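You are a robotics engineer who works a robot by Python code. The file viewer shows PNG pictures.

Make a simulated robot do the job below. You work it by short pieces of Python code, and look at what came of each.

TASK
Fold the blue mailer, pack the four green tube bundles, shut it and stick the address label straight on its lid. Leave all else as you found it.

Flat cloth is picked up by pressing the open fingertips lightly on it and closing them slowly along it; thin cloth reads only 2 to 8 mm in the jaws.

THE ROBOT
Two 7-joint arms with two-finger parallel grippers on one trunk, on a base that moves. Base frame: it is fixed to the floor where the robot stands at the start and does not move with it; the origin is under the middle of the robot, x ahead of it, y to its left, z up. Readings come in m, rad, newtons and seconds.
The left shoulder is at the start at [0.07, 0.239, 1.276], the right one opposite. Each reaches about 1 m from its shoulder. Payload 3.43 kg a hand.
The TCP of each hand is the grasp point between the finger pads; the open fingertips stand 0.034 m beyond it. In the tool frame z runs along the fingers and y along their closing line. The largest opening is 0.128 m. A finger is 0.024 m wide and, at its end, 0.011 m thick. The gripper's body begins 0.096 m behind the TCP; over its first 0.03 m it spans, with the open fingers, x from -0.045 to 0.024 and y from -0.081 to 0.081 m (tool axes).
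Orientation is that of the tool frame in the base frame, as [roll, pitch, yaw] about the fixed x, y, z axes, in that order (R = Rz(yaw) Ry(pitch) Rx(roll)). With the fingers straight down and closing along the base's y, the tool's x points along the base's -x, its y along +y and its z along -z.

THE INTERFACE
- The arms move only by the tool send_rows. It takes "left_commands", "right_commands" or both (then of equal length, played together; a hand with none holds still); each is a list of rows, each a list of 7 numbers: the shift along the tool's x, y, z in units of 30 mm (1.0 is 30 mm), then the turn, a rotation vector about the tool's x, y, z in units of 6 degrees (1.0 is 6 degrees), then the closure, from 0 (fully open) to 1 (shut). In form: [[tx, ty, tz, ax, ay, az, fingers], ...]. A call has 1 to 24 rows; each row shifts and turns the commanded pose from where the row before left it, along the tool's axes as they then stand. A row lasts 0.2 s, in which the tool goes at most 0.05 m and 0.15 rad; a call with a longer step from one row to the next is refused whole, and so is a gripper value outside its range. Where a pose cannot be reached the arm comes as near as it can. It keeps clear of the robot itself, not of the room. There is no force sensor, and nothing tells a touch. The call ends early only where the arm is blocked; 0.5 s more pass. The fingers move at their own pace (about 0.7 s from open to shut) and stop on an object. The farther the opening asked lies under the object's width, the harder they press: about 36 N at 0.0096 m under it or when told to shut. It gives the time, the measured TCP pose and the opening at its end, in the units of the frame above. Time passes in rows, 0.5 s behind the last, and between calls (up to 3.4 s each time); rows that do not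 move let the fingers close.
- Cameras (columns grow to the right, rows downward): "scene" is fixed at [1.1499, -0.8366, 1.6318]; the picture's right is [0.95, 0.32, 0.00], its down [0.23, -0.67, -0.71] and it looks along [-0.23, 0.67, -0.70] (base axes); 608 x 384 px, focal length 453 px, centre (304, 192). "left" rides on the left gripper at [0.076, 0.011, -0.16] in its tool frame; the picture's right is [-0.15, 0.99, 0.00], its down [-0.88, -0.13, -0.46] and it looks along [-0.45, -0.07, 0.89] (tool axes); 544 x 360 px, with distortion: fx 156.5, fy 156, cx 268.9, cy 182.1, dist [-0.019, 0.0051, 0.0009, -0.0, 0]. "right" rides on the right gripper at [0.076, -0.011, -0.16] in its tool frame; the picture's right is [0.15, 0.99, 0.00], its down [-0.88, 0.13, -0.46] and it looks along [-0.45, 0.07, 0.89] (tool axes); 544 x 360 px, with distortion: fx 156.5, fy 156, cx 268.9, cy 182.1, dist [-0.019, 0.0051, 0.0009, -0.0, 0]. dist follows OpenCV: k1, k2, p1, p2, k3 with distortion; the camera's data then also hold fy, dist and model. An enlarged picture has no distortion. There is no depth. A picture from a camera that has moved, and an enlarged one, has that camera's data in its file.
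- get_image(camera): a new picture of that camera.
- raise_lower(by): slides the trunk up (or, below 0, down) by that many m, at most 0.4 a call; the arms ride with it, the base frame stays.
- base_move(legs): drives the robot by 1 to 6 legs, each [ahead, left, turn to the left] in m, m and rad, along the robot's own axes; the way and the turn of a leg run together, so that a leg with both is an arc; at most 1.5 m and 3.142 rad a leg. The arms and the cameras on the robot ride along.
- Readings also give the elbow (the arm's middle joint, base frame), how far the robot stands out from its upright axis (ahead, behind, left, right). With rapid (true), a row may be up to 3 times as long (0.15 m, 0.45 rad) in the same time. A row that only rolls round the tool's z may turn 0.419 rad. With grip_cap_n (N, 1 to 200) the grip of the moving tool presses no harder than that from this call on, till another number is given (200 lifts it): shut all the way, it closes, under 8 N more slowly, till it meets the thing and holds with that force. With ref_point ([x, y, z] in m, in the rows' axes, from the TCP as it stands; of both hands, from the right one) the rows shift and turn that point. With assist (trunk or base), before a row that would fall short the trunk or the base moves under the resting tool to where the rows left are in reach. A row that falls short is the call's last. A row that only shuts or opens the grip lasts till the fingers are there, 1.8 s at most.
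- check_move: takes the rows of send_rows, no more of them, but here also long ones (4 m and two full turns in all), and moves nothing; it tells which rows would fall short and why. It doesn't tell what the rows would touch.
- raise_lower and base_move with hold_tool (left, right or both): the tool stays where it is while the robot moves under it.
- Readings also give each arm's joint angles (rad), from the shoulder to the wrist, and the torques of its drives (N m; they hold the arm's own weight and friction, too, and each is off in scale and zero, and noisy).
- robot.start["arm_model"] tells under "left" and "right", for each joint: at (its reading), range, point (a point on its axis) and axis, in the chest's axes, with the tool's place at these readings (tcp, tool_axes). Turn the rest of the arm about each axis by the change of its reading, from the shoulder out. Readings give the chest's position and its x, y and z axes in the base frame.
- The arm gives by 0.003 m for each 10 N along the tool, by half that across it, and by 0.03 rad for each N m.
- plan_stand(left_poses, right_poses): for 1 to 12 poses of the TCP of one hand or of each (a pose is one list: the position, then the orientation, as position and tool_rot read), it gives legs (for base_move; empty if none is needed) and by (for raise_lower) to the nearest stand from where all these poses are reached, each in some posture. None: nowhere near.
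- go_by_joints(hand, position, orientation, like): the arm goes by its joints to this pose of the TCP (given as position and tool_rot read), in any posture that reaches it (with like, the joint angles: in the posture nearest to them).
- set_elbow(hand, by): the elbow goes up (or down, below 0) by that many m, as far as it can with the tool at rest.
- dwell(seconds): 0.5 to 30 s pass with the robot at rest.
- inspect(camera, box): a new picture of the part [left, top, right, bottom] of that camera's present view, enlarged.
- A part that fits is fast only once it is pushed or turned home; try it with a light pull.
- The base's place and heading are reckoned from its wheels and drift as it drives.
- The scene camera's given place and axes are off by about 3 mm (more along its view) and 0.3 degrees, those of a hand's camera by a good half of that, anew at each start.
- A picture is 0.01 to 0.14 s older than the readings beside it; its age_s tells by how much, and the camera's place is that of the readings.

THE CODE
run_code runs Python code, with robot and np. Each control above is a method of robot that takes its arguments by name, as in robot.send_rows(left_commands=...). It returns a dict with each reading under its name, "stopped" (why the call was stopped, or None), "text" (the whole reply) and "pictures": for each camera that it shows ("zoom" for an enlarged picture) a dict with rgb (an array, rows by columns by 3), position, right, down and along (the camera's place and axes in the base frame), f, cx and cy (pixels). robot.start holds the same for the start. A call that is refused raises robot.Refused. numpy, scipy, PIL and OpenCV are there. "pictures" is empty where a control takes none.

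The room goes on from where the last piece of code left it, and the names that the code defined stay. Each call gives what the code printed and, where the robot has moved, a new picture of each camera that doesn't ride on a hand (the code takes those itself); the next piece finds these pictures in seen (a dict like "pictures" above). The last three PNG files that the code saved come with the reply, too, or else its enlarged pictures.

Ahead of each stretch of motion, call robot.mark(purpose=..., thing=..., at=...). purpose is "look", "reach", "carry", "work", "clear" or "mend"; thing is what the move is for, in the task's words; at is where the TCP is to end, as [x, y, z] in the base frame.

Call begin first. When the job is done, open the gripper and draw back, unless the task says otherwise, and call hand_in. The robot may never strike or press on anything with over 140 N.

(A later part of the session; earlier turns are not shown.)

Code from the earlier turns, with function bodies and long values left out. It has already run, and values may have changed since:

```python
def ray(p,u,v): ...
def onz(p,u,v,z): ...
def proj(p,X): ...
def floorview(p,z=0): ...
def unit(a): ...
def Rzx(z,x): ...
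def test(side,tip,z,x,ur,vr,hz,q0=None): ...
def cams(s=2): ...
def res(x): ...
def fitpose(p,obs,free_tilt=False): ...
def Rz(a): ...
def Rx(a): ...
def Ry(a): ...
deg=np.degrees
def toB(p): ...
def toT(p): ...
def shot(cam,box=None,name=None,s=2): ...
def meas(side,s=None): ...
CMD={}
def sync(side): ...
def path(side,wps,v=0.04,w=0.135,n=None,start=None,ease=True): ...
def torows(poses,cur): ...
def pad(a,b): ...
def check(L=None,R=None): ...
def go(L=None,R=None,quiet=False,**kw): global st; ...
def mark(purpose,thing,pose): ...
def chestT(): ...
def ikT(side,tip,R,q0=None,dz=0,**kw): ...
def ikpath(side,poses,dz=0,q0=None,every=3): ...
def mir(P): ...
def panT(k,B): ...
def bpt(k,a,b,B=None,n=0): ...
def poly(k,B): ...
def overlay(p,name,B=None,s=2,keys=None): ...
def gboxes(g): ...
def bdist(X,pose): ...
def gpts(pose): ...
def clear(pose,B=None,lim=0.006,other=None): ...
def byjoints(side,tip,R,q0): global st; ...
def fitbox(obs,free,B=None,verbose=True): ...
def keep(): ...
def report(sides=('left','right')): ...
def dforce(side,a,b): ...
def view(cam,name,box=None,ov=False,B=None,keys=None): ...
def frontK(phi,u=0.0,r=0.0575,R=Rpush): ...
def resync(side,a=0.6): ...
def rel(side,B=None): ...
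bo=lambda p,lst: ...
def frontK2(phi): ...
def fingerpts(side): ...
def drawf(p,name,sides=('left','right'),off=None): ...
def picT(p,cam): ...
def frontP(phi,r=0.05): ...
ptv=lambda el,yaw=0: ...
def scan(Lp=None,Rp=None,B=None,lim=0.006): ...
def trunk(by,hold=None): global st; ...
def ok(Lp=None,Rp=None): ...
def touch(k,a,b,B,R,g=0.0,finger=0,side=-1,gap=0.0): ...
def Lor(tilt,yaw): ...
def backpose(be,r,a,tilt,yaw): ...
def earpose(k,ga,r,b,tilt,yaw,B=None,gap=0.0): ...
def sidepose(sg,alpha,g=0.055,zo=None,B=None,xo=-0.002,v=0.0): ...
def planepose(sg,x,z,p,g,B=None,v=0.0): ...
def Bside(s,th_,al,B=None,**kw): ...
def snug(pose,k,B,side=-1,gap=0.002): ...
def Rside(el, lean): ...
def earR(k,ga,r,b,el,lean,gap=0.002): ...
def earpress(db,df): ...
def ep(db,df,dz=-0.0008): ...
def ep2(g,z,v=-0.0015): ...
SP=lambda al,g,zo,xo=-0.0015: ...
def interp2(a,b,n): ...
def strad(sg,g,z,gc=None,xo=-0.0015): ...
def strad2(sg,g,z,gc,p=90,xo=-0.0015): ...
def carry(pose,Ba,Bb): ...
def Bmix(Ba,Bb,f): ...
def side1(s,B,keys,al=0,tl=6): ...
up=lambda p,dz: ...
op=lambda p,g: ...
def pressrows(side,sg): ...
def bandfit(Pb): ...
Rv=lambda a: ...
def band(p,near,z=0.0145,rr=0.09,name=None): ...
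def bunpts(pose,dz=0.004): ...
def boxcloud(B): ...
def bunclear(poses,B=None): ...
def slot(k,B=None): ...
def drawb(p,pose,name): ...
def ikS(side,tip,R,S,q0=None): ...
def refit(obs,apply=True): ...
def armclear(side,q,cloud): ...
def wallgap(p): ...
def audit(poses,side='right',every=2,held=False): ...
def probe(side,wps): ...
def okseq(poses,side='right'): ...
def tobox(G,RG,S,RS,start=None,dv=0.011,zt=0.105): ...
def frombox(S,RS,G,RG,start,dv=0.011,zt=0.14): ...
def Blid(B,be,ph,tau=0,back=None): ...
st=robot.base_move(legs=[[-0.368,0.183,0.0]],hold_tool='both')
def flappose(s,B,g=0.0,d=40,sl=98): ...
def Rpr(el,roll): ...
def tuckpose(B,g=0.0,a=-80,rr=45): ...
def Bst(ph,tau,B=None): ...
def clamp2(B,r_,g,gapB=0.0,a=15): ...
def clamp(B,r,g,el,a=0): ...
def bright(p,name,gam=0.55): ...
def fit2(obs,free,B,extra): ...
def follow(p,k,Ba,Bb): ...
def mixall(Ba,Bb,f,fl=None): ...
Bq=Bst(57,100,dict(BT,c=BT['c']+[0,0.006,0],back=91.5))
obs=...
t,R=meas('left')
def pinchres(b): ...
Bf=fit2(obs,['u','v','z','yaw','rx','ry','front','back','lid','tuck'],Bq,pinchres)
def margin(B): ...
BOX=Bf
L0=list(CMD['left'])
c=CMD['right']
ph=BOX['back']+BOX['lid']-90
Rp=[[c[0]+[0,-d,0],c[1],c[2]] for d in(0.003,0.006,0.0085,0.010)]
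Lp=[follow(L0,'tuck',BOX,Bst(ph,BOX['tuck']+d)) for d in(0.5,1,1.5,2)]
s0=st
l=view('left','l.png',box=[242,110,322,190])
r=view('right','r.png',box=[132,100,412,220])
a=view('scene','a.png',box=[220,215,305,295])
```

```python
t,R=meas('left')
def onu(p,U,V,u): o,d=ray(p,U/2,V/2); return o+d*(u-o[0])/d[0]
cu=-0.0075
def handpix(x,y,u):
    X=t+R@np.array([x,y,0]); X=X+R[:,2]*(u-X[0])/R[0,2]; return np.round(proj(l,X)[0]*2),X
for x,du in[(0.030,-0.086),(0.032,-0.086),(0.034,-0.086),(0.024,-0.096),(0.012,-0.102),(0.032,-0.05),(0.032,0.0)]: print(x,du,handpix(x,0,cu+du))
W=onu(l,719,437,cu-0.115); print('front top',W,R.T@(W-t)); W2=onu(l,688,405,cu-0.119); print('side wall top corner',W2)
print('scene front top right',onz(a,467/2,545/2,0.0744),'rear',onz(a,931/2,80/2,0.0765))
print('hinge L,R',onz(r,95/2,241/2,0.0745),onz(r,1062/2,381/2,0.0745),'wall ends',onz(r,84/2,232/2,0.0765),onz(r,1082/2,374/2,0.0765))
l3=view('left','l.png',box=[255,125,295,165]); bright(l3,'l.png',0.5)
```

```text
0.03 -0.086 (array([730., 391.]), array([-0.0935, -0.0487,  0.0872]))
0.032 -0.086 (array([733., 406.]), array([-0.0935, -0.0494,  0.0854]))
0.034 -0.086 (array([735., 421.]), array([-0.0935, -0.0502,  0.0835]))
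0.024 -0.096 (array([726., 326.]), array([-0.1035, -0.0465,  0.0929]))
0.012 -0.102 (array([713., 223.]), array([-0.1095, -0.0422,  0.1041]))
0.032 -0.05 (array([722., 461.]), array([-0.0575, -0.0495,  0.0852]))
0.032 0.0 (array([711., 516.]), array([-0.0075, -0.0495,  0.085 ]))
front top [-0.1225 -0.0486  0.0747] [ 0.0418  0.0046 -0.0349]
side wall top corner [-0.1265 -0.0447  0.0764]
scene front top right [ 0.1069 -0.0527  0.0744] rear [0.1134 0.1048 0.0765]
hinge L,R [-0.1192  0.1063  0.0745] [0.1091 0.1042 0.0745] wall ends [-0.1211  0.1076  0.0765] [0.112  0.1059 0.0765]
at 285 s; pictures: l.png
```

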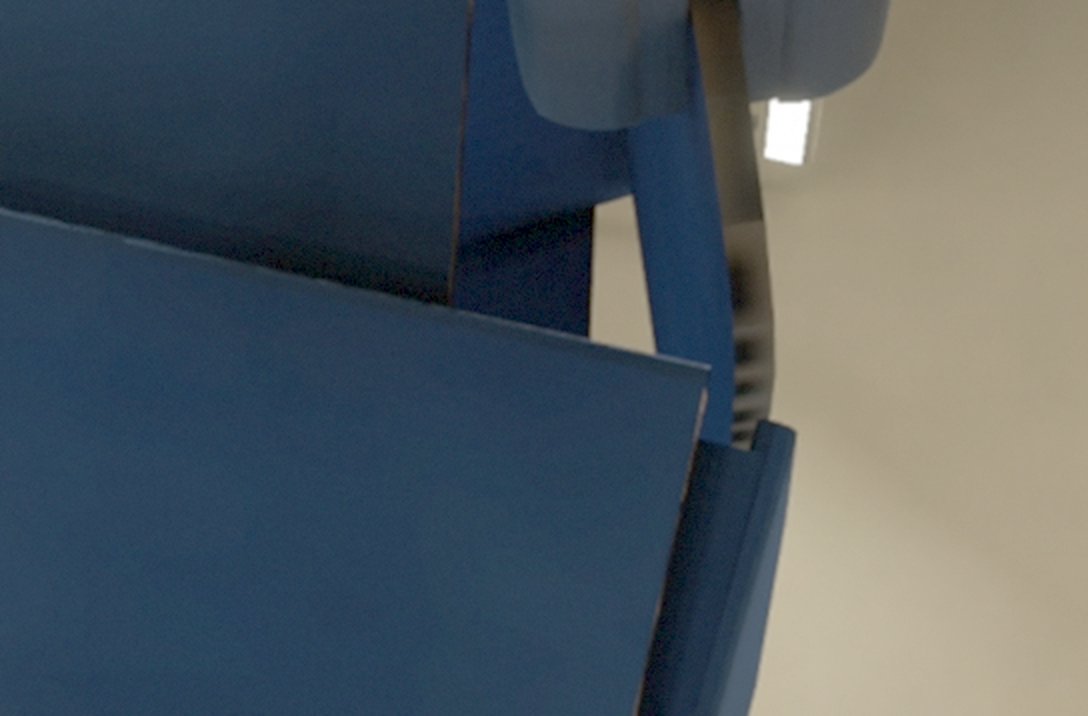

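```python
L1=list(CMD['left']); c=CMD['right']
Rp=[[c[0]+[0,-d,0],c[1],c[2]] for d in(0.002,0.004,0.0055)]
Lp=[follow(L1,'tuck',BOX,Bst(ph,BOX['tuck']+d)) for d in(0.7,1.4,2)]
go(L=Lp,R=Rp); print(dforce('right',s0,st)[0],dforce('left',s0,st)[0])
l3=view('left','l.png',box=[255,125,295,165]); bright(l3,'l.png',0.5); r=view('right','r.png',box=[132,100,412,220])
```

```text
left tip [-87.5 -38.3 115. ] dev [-0.5 -2.7 -0.6] rot [-0.5   0.19 -0.62] w 0.0016 q [ 0.42  0.61 -0.51  1.5   2.27 -1.23 -1.19] el [-0.45 -0.36  0.13]
right tip [ -9.5 115.9   7.8] dev [-2.5  5.6  1.8] rot [ 1.18 -0.1  -0.76] w 0.0795 q [ 1.43 -0.05 -1.88  0.73  1.79 -1.34  0.79] el [ 0.2  -0.11  0.38]
t 286.1 chest z 1.2511 None {"left joints allow a turn about the tool's z of": [1.92, -4.538], "right joints allow a turn about the tool's z of": [2.269, -3.665]}
[  0.282  -11.5971  -0.0317] [ 3.2736 10.0557 -2.8794]
at 286 s; pictures: scene, l.png, r.png
```

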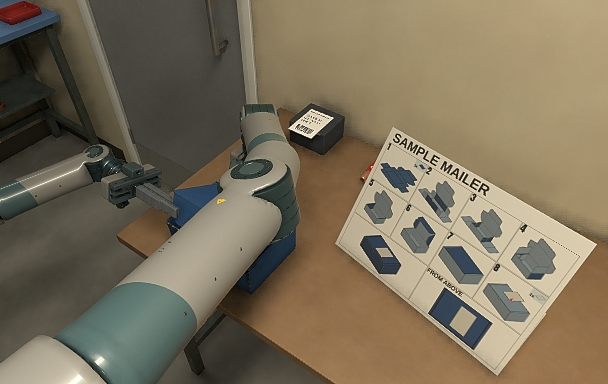

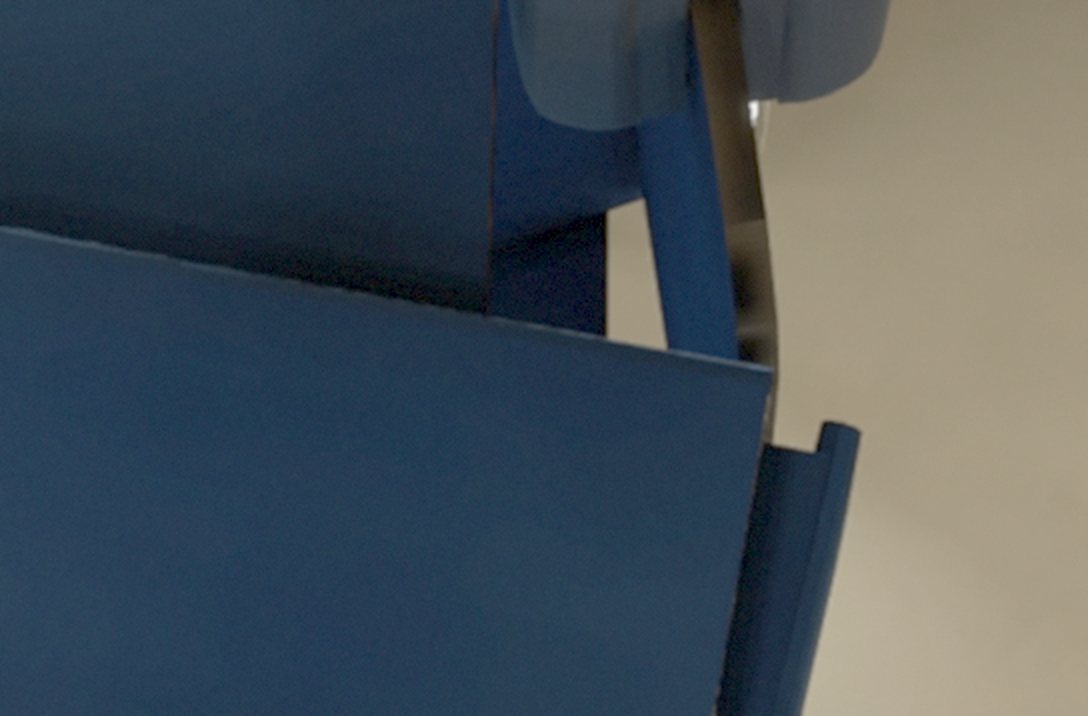

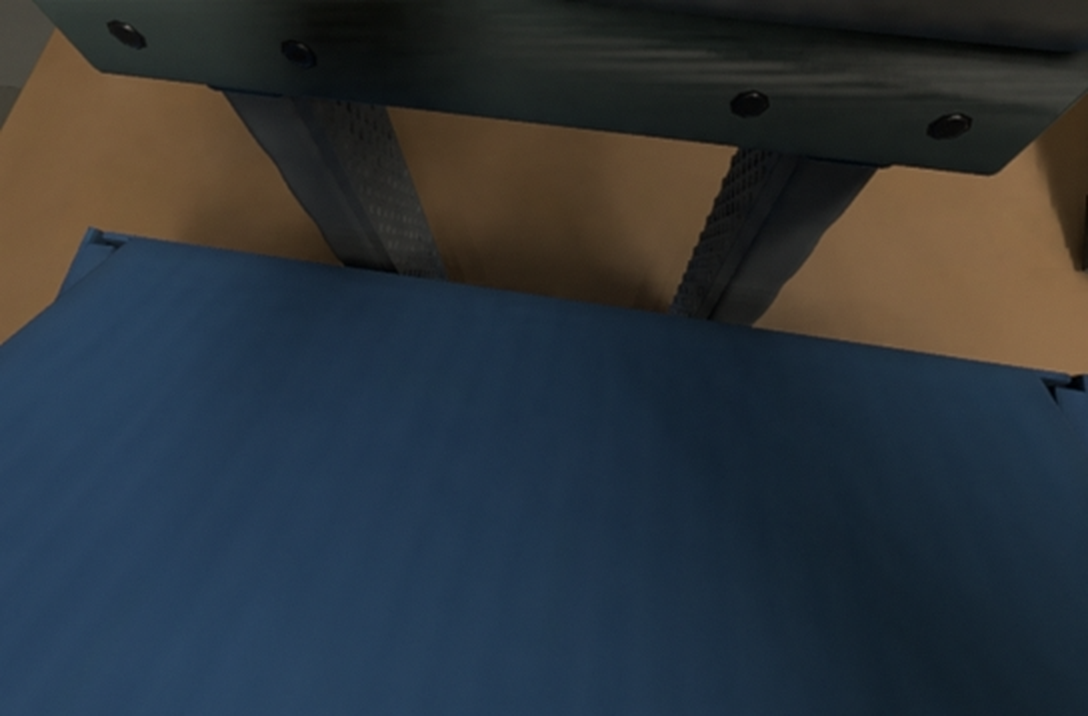

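```python
L2=list(CMD['left']); Bn=Bst(ph,BOX['tuck']+4)
Lp=[follow(L2,'tuck',Bn,Bst(ph+d,Bn['tuck'])) for d in(1,2.6,4.4,6.2,7.4)]
print([np.round(p[0],4) for p in Lp],clear(Lp[-1],Bst(ph+7.4,Bn['tuck']),0.015)); s1=st
go(L=Lp); print(dforce('right',s0,st)[0],dforce('left',s1,st)[0])
l3=view('left','l.png',box=[245,120,305,180]); bright(l3,'l.png',0.5); a=view('scene','a.png',box=[160,175,305,295]); bright(a,'a.png',0.7)
```

```text
[array([-0.087 , -0.0363,  0.1131]), array([-0.087 , -0.0374,  0.109 ]), array([-0.087 , -0.0384,  0.1044]), array([-0.087 , -0.0393,  0.0998]), array([-0.087 , -0.0398,  0.0967])] [('front', 'f-tip', 11.5), ('tuck', 'f+tip', -5.1), ('efL', 'f+', 9.9), ('flL', 'f+tip', 4.2), ('owL', 'f+', 6.0), ('topL', 'f+', 6.0), ('iwL', 'f+', 6.1), ('table', np.float64(12.0))]
left tip [-88.3 -41.7  96.1] dev [-1.3 -1.8 -0.6] rot [-0.45  0.04 -0.77] w 0.0016 q [ 0.39  0.58 -0.48  1.46  2.24 -1.26 -1.35] el [-0.44 -0.37  0.12]
right tip [ -8.6 114.9   7.9] dev [-1.6  4.6  1.9] rot [ 0.95 -0.04 -0.83] w 0.0794 q [ 1.43 -0.05 -1.88  0.73  1.79 -1.34  0.79] el [ 0.2  -0.11  0.38]
t 287.7 chest z 1.251 None {"left joints allow a turn about the tool's z of": [1.745, -4.712]}
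[-0.6619 -9.4862 -1.2142] [ 2.5603 -1.0401 -1.286 ]
at 288 s; pictures: scene, l.png, a.png
```

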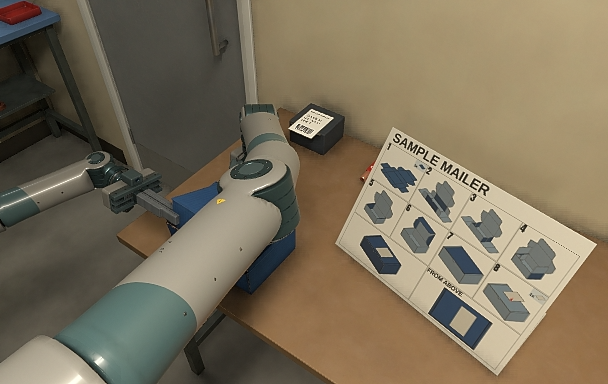

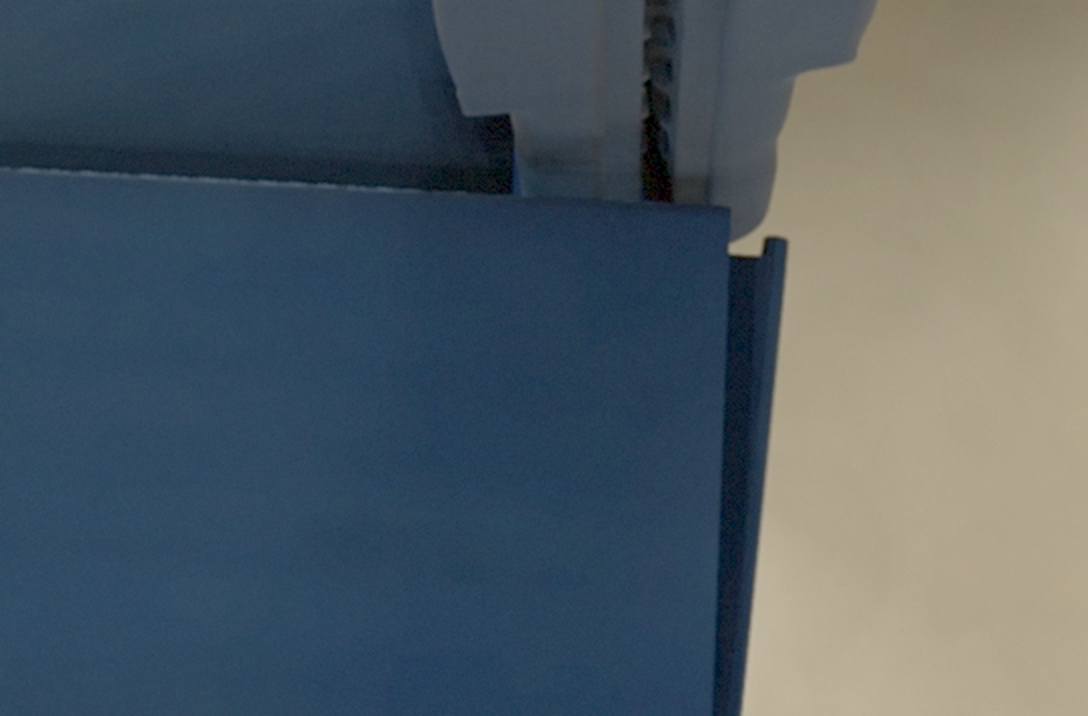

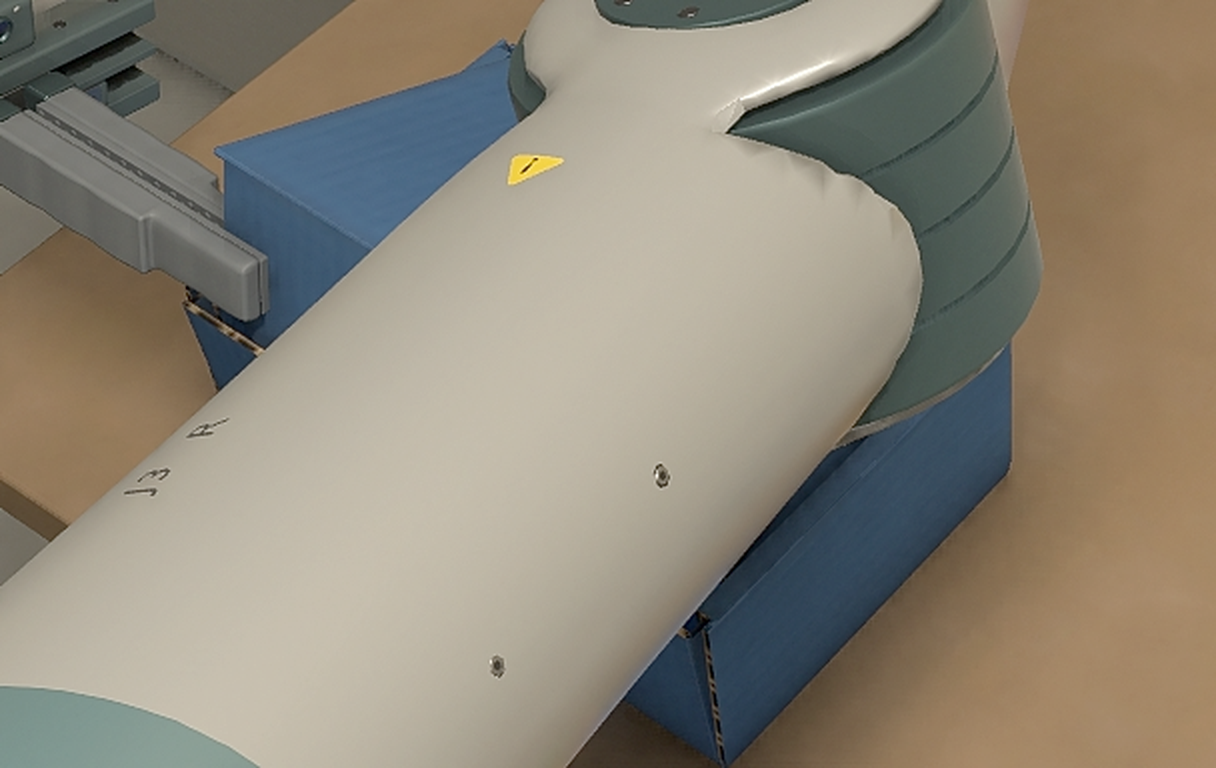

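```python
BOX=Bst(ph+8.2,Bn['tuck'],dict(BOX,c=np.array([-0.0065,0.029,-0.002]),yaw=-0.7,back=90.5,rx=0,ry=0))
Lp=[follow(L2,'tuck',Bn,Bst(ph+8.2,Bn['tuck'],Bn))]
Rl=Rv(-90.7); c=CMD['right']
def onlid(B,s,R,g,gap=0.0,a=0): return [touch('lid',a,153+s,B,R,0.0,finger=0,gap=gap-0.0015),R,g]
P=onlid(BOX,128,Rl,0.08,gap=0.002); print(P[0])
Rp=path('right',[(c[0]+[0,0.013,0.008],None,0.08,0.015),(c[0]+[0,0.018,0.075],None,0.08),(np.array([-0.006,0.08,0.125]),Rl,0.08),(P[0]+[0,0.012,0.014],Rl,0.08),(*P,0.012)],v=0.04)
print(len(Rp),ok(Lp,Rp),scan(None,Rp,BOX,0.006))
mark('reach','blue mailer: lid',P)
go(L=Lp,R=Rp)
l3=view('left','l.png',box=[225,110,345,230]); bright(l3,'l.png',0.5); r=view('right','r.png',box=[112,20,432,240],ov=True,keys=['lid','tuck','front','topL','topR'])
```

```text
[-0.007  -0.0101  0.1314]
0 L [] R [('back', 'f+tip', 0.2)]
8 L [] R [('lid', 'f-tip', 3.5)]
9 True 2
left tip [-87.4 -40.2  93.5] dev [-0.4 -0.1 -1.1] rot [-0.39  0.16 -0.44] w 0.002 q [ 0.39  0.58 -0.48  1.45  2.24 -1.27 -1.37] el [-0.44 -0.37  0.12]
right tip [ -9.2 -11.  132.4] dev [-2.2 -0.9  1. ] rot [0.11 0.03 0.21] w 0.0795 q [ 1.71  0.19 -1.89  1.62  1.69 -1.27  1.42] el [ 0.3 -0.1  0.5]
t 290.7 chest z 1.2529 None {"left joints allow a turn about the tool's z of": [1.745, -4.712], "right joints allow a turn about the tool's z of": [1.571, -4.363]}
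at 291 s; pictures: scene, l.png, r.png
```

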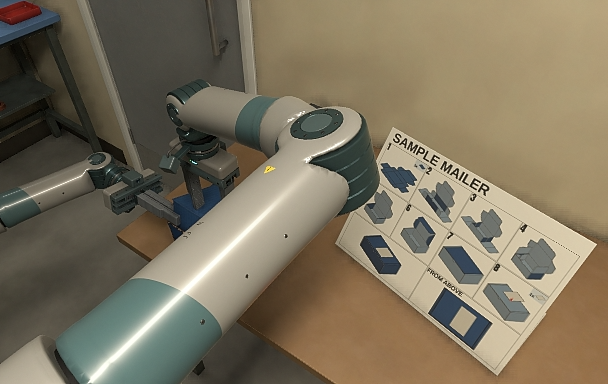

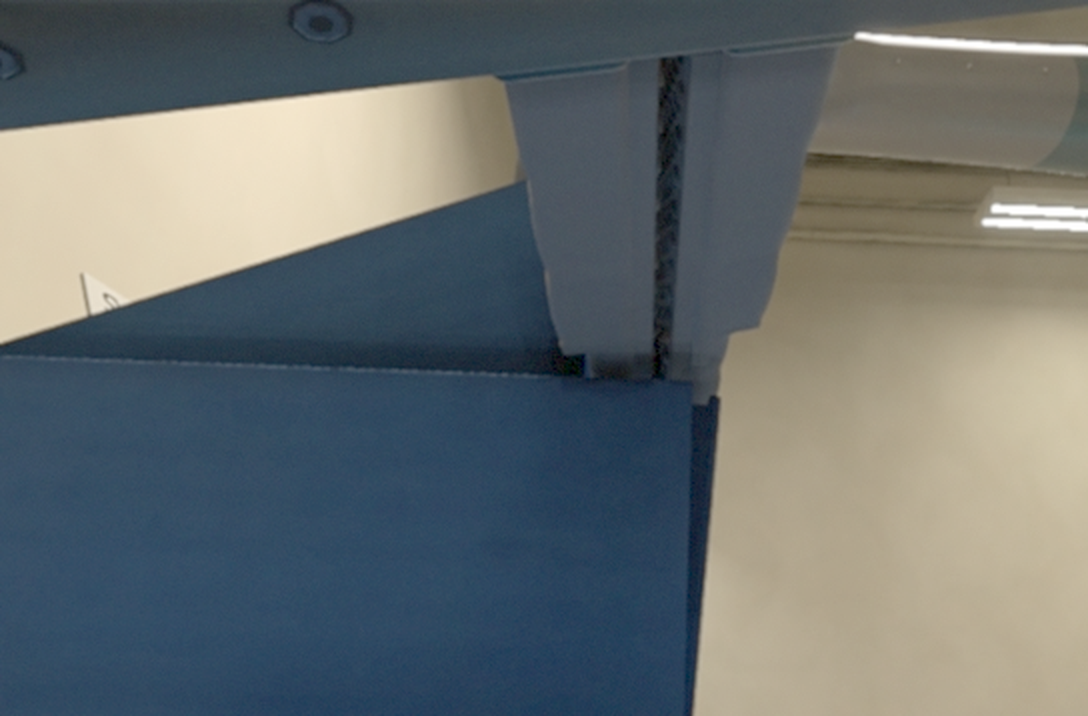

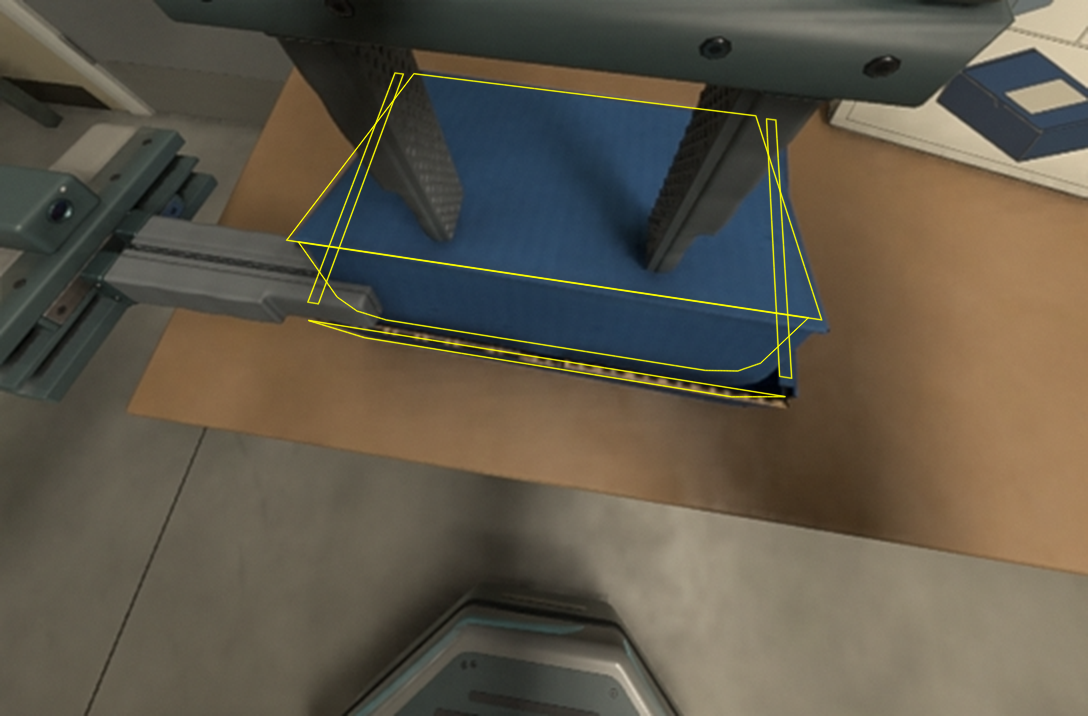

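```python
c=CMD['left']; out=-panT('tuck',BOX)[0][:,2]; z=c[1][:,2]; cr=CMD['right']
Lp=[[c[0],c[1],0.0],[c[0]+out*0.002,c[1],0.0],[c[0]+out*0.005,c[1],0.012],[c[0]+out*0.006+[0,0,0.001],c[1],0.012]]+[[c[0]+out*0.006+[0,0,0.002]-z*d,c[1],0.012] for d in(0.006,0.02,0.04,0.055)]
Rp=[[cr[0]+[0,0,-0.002],cr[1],0.08],[cr[0]+[0,0,-0.004],cr[1],0.08]]
mark('clear','blue mailer: tuck flap',Lp[-1])
go(L=Lp,R=Rp,grip_cap_n=200)
l3=view('left','l.png',box=[225,110,345,230]); bright(l3,'l.png',0.5); r=view('right','r.png',box=[152,70,392,230])
```

```text
left tip [-142.4  -46.    97.4] dev [-0.3  0.  -0.4] rot [ 0.24 -0.01 -0.02] w 0.0121 q [ 0.37  0.65 -0.43  1.42  2.3  -1.34 -1.41] el [-0.47 -0.38  0.13]
right tip [ -8.5 -10.  126.2] dev [-1.5  0.1 -1.2] rot [ 0.06 -0.15  0.15] w 0.0795 q [ 1.72  0.18 -1.91  1.62  1.7  -1.25  1.41] el [ 0.3 -0.1  0.5]
t 292.8 chest z 1.2499 None {"left joints allow a turn about the tool's z of": [1.745, -4.712], "right joints allow a turn about the tool's z of": [1.571, -4.363]}
at 293 s; pictures: scene, l.png, r.png
```

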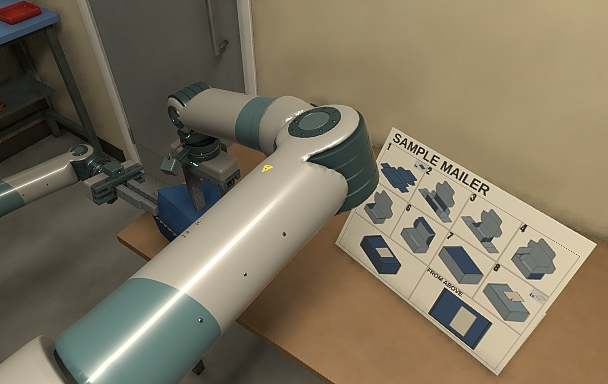

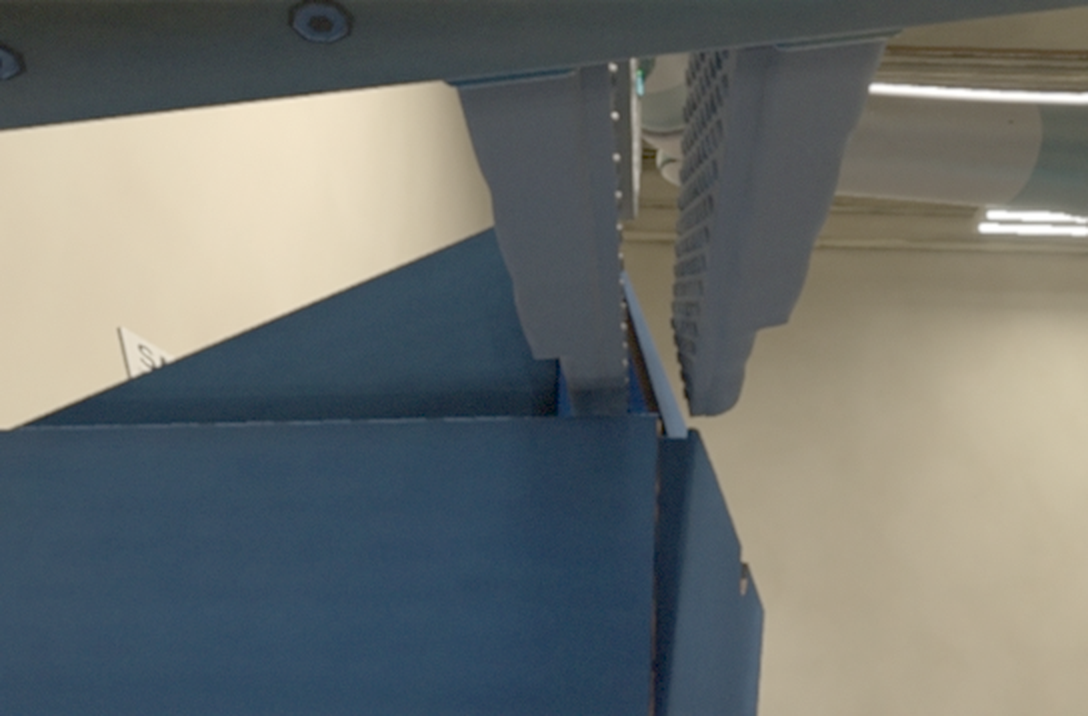

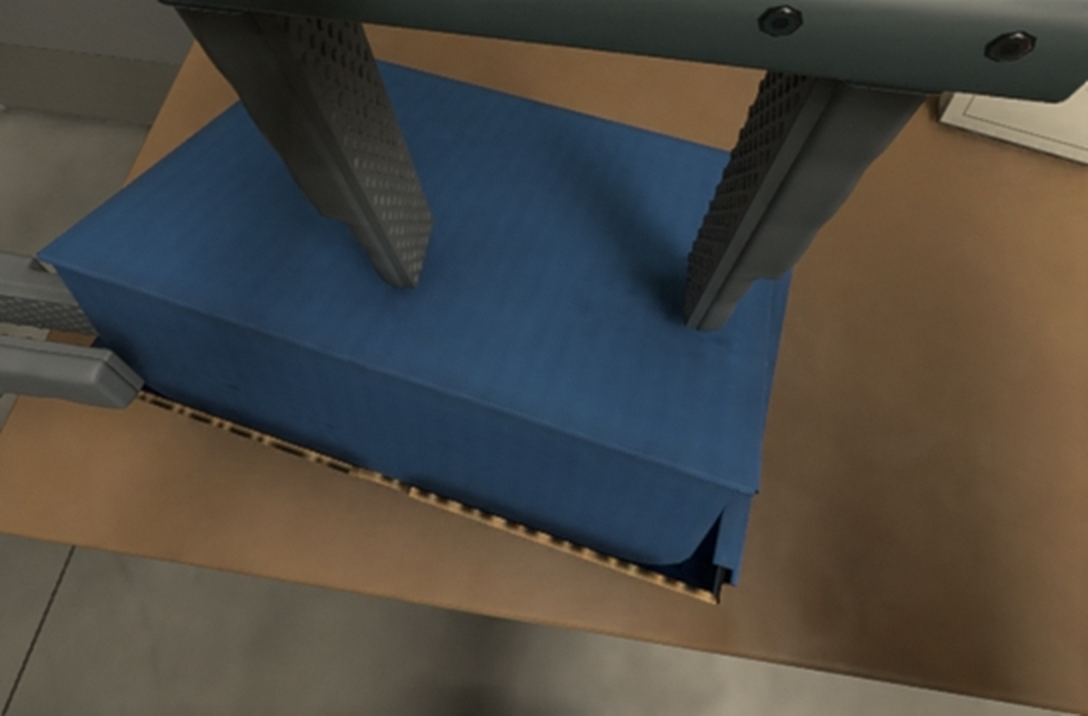

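```python
r=view('right','r.png',box=[192,70,472,250]); bright(r,'r.png',0.8); l=view('left','l.png',box=[222,20,462,230]); bright(l,'l.png',0.55); a=view('scene','a.png',box=[130,165,290,305]); bright(a,'a.png',0.7)
```

```text
at 293 s; pictures: r.png, l.png, a.png
```

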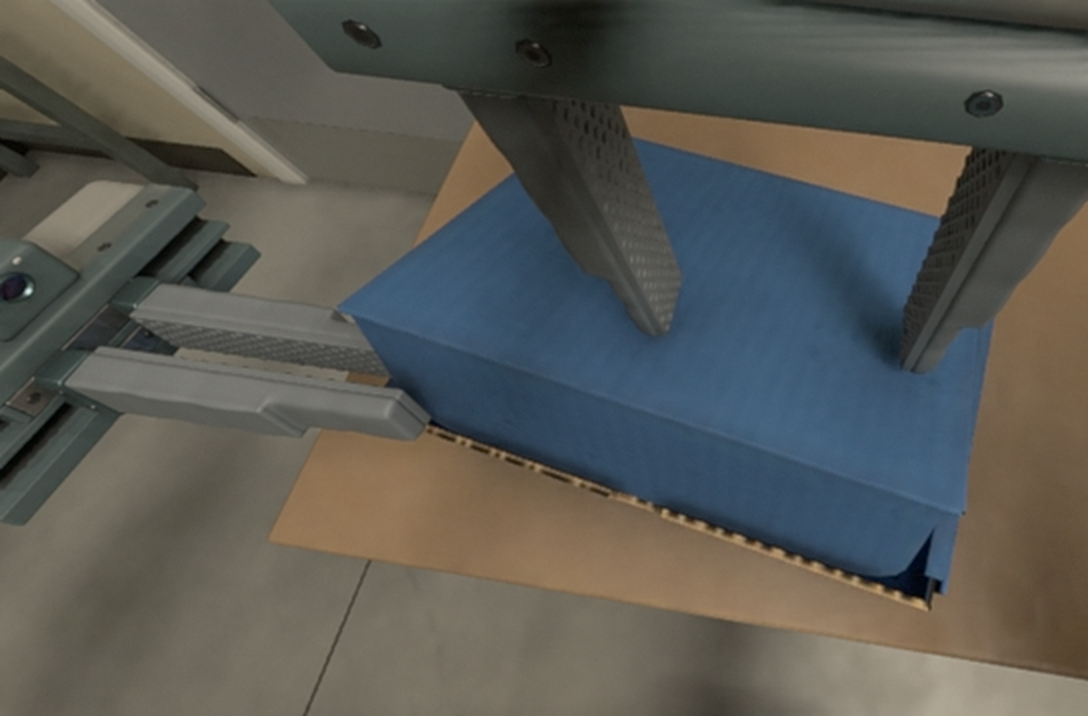

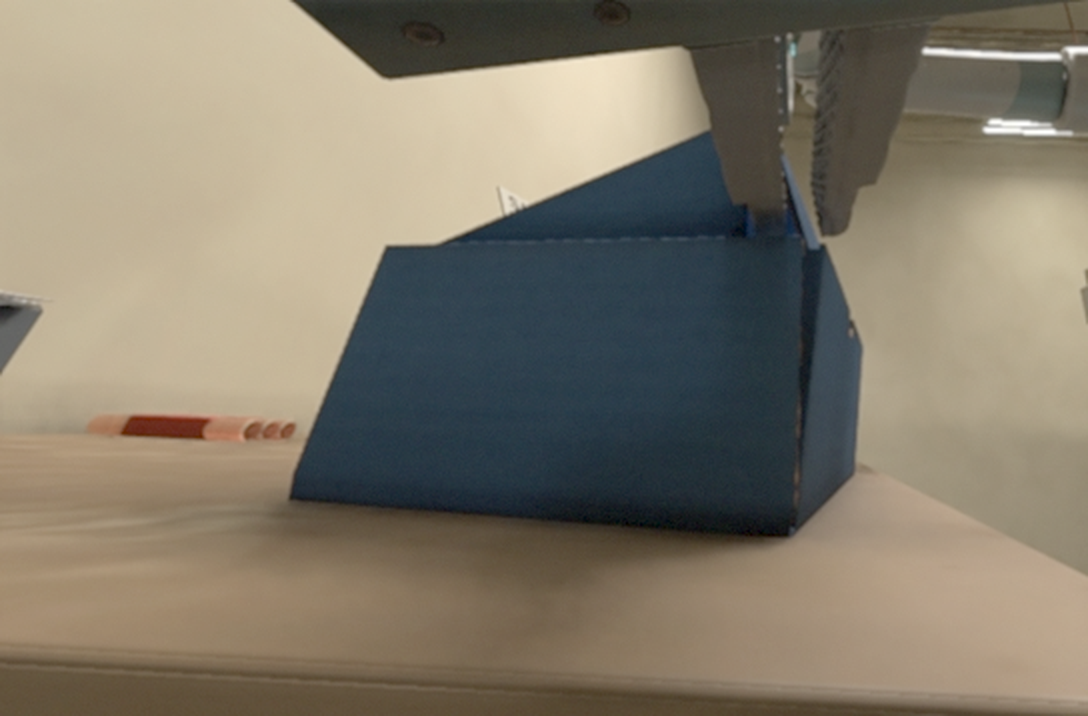

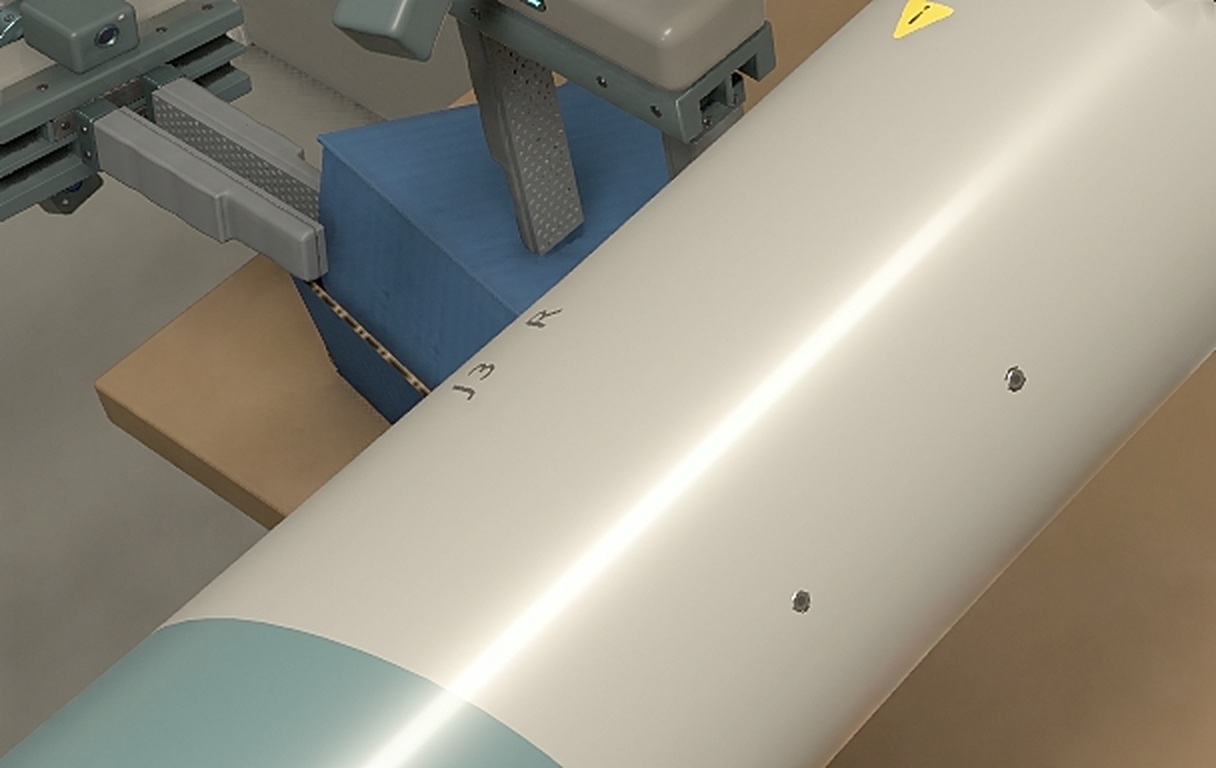

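```python
obs=[(l,'base',-118,76.5,292,497),(l,'base',-118,-76.5,790,532),(l,'owL',-196.5,77,387,247),(l,'owL',-196.5,-77.5,800,237),(l,'front',-115,-154,820,247),(l,'front',115,-154,860,345),(l,'base',118,-76.5,853,472),
(r,'lid',-107,301,339,308),(r,'lid',107,301,962,513),(r,'front',115,-154,927,606),(r,'owR',196.5,-77.5,944,594),(r,'tuck',86,372,885,577),
(a,'lid',-107,301,320,138),(a,'base',-118,-76.5,337,372)]
Bf=fit2(obs,['u','v','z','yaw','front','back','lid','tuck'],dict(BOX,c=np.array([-0.035,0.015,-0.002]),yaw=-11),lambda b:np.array([(b['back']-90.5)*0.5])); print('phi',Bf['back']+Bf['lid']-90)
t,R=meas('left'); Rk,tk=panT('tuck',Bf)
for x in(-0.012,0.012):
    for y in(0.006,0.017): print(x,y,np.round(Rk.T@(t+R@[x,y,0]-tk)*1000-[0,301,0],1),np.round(t+R@[x,y,0],4))
print(clear([t,R,0.012],Bf,0.01)); tr,Rr=meas('right'); print(clear([tr,Rr,0.08],Bf,0.01)); print(bpt('tuck',0,372,Bf),bpt('front',0,-154,Bf))
overlay(r,'r.png',Bf,keys=['lid','tuck','front','flL']); overlay(l,'l.png',Bf,keys=['lid','tuck','front','owL','flL'])
```

```text
{'u': -41.5, 'v': 11.7, 'z': -2.0, 'yaw': -9.6, 'front': 85.1, 'back': 90.8, 'lid': 64.8, 'tuck': 97.6} [ 1.2  0.4  2.3  1.3  0.9  1.4  0.1  1.6  2.3  3.1  1.6 10.6  0.6  3.6] [0.1]
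phi 65.5986481387701
-0.012 0.006 [-91.2  28.3   1.7] [-0.1424 -0.0379  0.1081]
-0.012 0.017 [-93.   27.1  12.5] [-0.1424 -0.0271  0.1061]
0.012 0.006 [-90.5  52.1   4.5] [-0.1424 -0.0423  0.0845]
0.012 0.017 [-92.3  50.9  15.3] [-0.1424 -0.0315  0.0825]
[('tuck', 'f+tip', 0.0), ('efL', 'f+tip', 9.8), ('flL', 'f+tip', 2.4), ('owL', 'f+tip', 6.2), ('topL', 'f+tip', 6.0), ('iwL', 'f+tip', 6.0)]
[('lid', 'f+tip', 2.0)]
[-0.0548 -0.067   0.0677] [-0.0554 -0.0703  0.0752]
at 293 s; pictures: r.png, l.png
```

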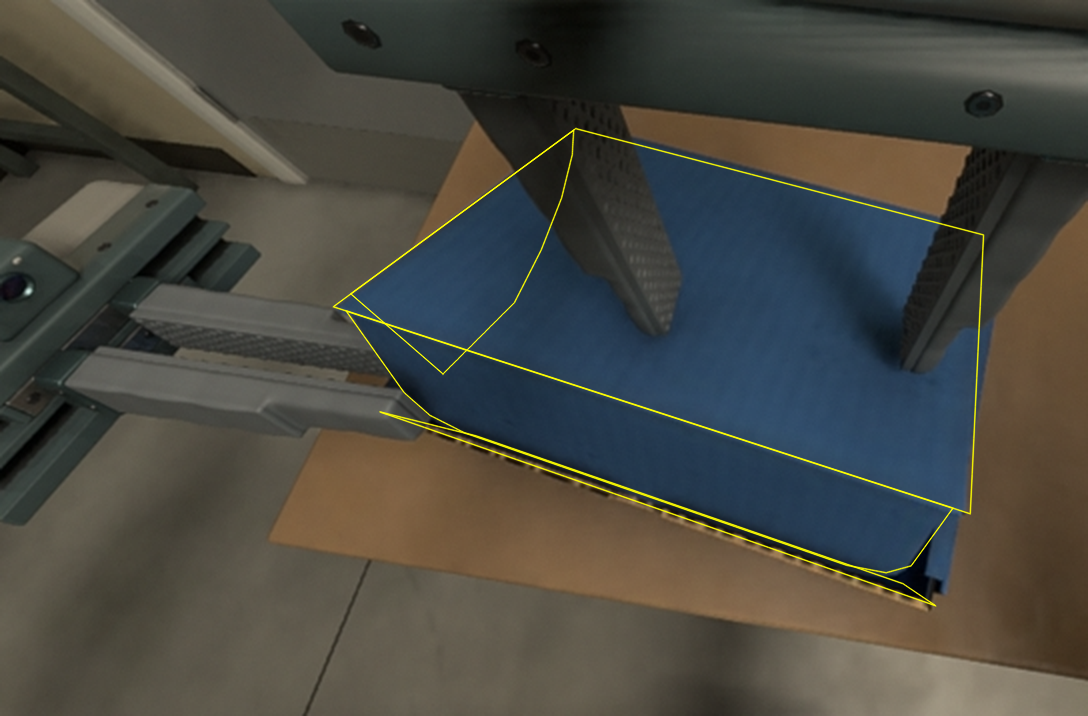

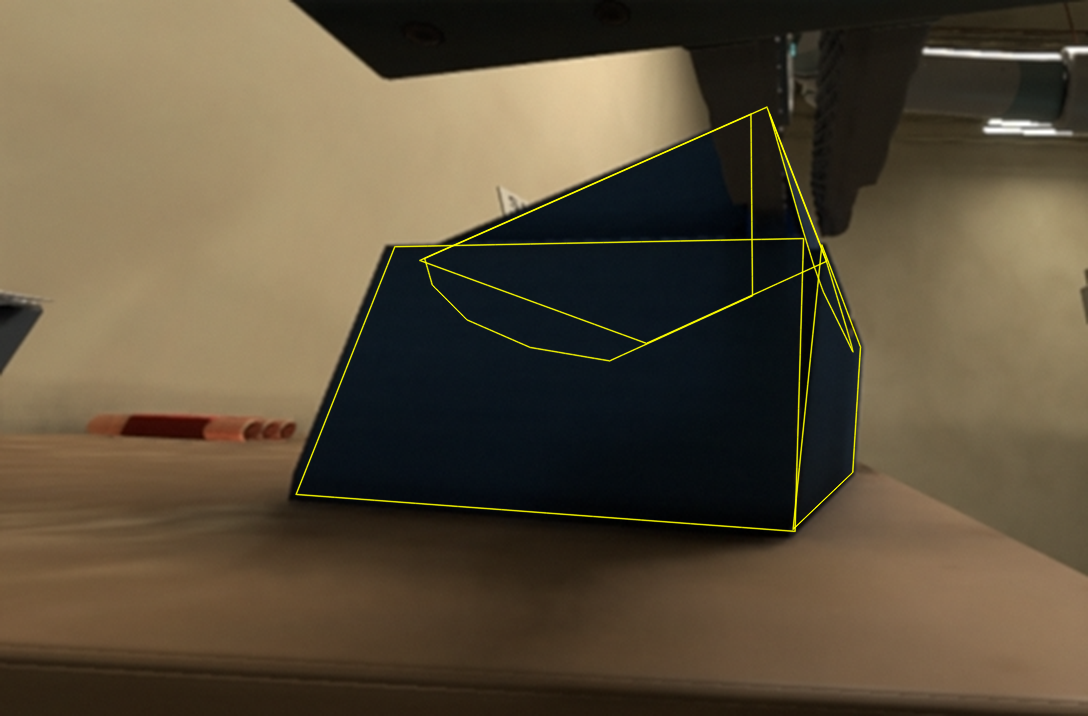

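```python
BOX=Bf; c=CMD['left']; z=c[1][:,2]; d0=c[1][:,1]*0.002+c[1][:,0]*0.002
Lp=[[c[0]+d0*0.6,c[1],0.012],[c[0]+d0,c[1],0.012]]+[[c[0]+d0-z*d,c[1],0.012] for d in(0.005,0.015,0.028,0.04)]
mark('mend','blue mailer: tuck flap',Lp[-1])
go(L=Lp)
r=view('right','r.png',box=[192,70,472,250],ov=True,keys=['lid','tuck','front']); l=view('left','l.png',box=[222,20,462,230]); bright(l,'l.png',0.55)
```

```text
left tip [-181.5  -44.4   94.5] dev [ 0.6  0.1 -1. ] rot [ 0.24 -0.01 -0.02] w 0.0121 q [ 0.37  0.67 -0.4   1.35  2.32 -1.43 -1.44] el [-0.48 -0.38  0.14]
right tip [ -8.9  -9.8 126.3] dev [-2.   0.3 -1.1] rot [ 0.06 -0.03  0.15] w 0.0795 q [ 1.72  0.18 -1.91  1.62  1.7  -1.25  1.41] el [ 0.3 -0.1  0.5]
t 294.6 chest z 1.2499 None {"left joints allow a turn about the tool's z of": [1.745, -4.712]}
at 295 s; pictures: scene, r.png, l.png
```

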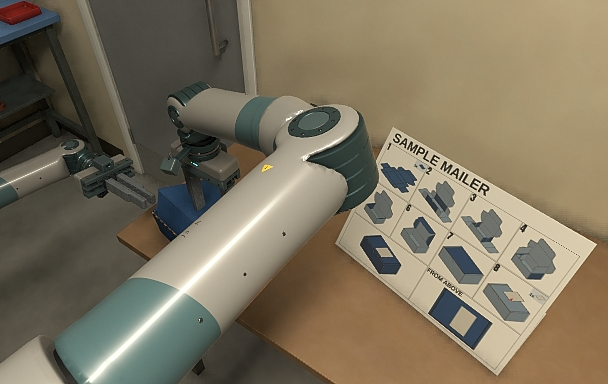

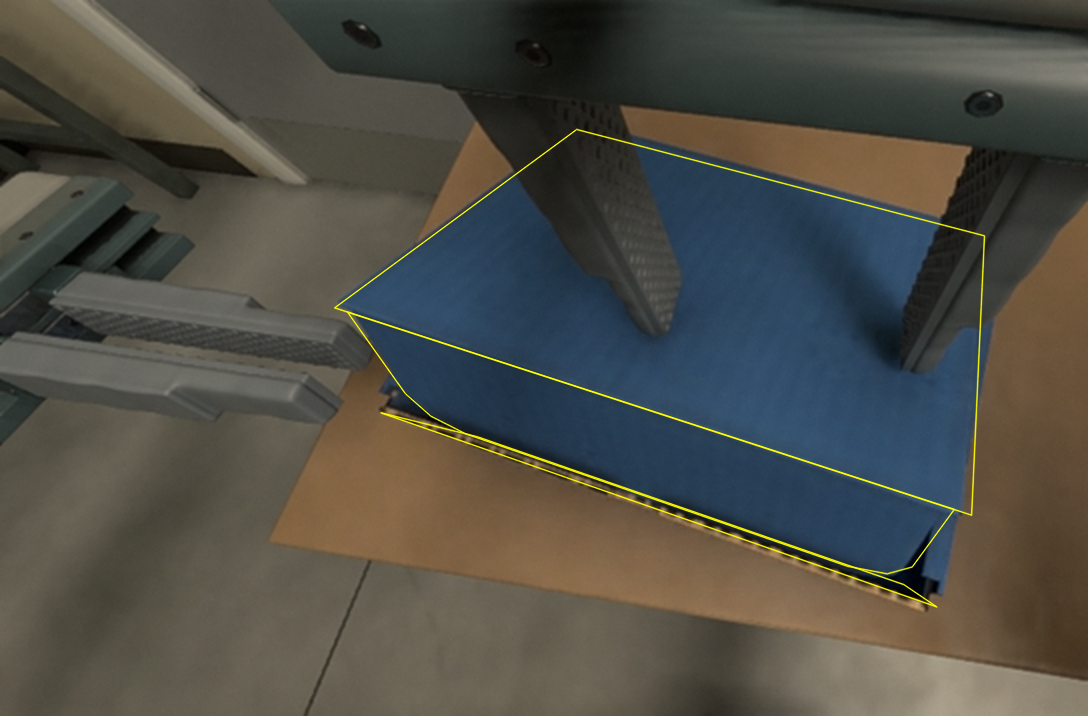

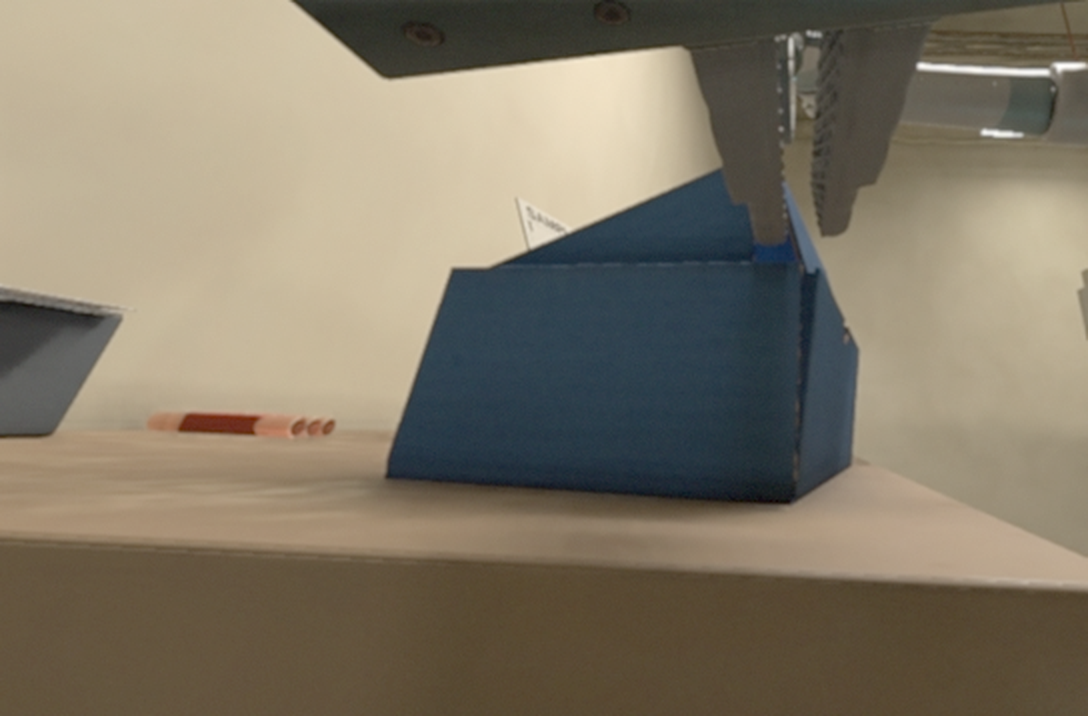

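```python
Rk,tk=panT('lid',BOX); tr=CMD['right'][0]; loc=Rk.T@(tr+[0,-0.012,0]-tk)*1000; print(loc); a0=loc[0]; s_=loc[1]-153
ph=BOX['back']+BOX['lid']-90
Rp=[]
for f,p_ in[(.15,ph+1),(.4,ph+4),(.7,ph+8),(1,ph+12),(1,ph+16),(1,ph+20),(1,89),(1,91),(1,92.8)]:
    R_=Rv(-90.7+(BOX['yaw']+0.7)*f); B=Bst(p_,90)
    X=bpt('lid',a0*(1-0.5*f),153+s_+(132-s_)*min(1,(p_-ph)/22),B,-1.3); Rp.append([X-R_[:,0]*0.012+[0,0,-0.0005],R_,0.08])
for p in Rp: print(np.round(p[0],4))
mark('work','blue mailer: shut the lid',Rp[-1]); s0=st
go(R=Rp); print(dforce('right',s0,st)[0])
r=view('right','r.png',box=[152,50,432,230]); l=view('left','l.png',box=[222,60,422,210]); bright(l,'l.png',0.55)
```

```text
[ 39.6841 268.6438  -5.5859]
[-0.01   -0.0129  0.1214]
[-0.0152 -0.0164  0.1166]
[-0.0214 -0.021   0.1096]
[-0.0276 -0.0251  0.102 ]
[-0.0284 -0.0296  0.0939]
[-0.0291 -0.0336  0.0853]
[-0.0294 -0.0355  0.0776]
[-0.0294 -0.0355  0.073 ]
[-0.0294 -0.0354  0.0689]
left tip [-183.4  -44.8   96. ] dev [-1.3 -0.3  0.5] rot [0.35 0.01 0.03] w 0.0121 q [ 0.38  0.67 -0.4   1.34  2.32 -1.43 -1.44] el [-0.48 -0.38  0.14]
right tip [-31.4 -35.7  74.3] dev [-2.  -0.3  5.4] rot [0.41 0.02 0.09] w 0.0795 q [ 1.64  0.13 -1.95  1.63  1.61 -1.2   1.66] el [ 0.28 -0.1   0.47]
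t 296.7 chest z 1.251 None {"right joints allow a turn about the tool's z of": [1.396, -4.538]}
[ -3.5808   0.4904 -14.3533]
at 297 s; pictures: scene, r.png, l.png
```

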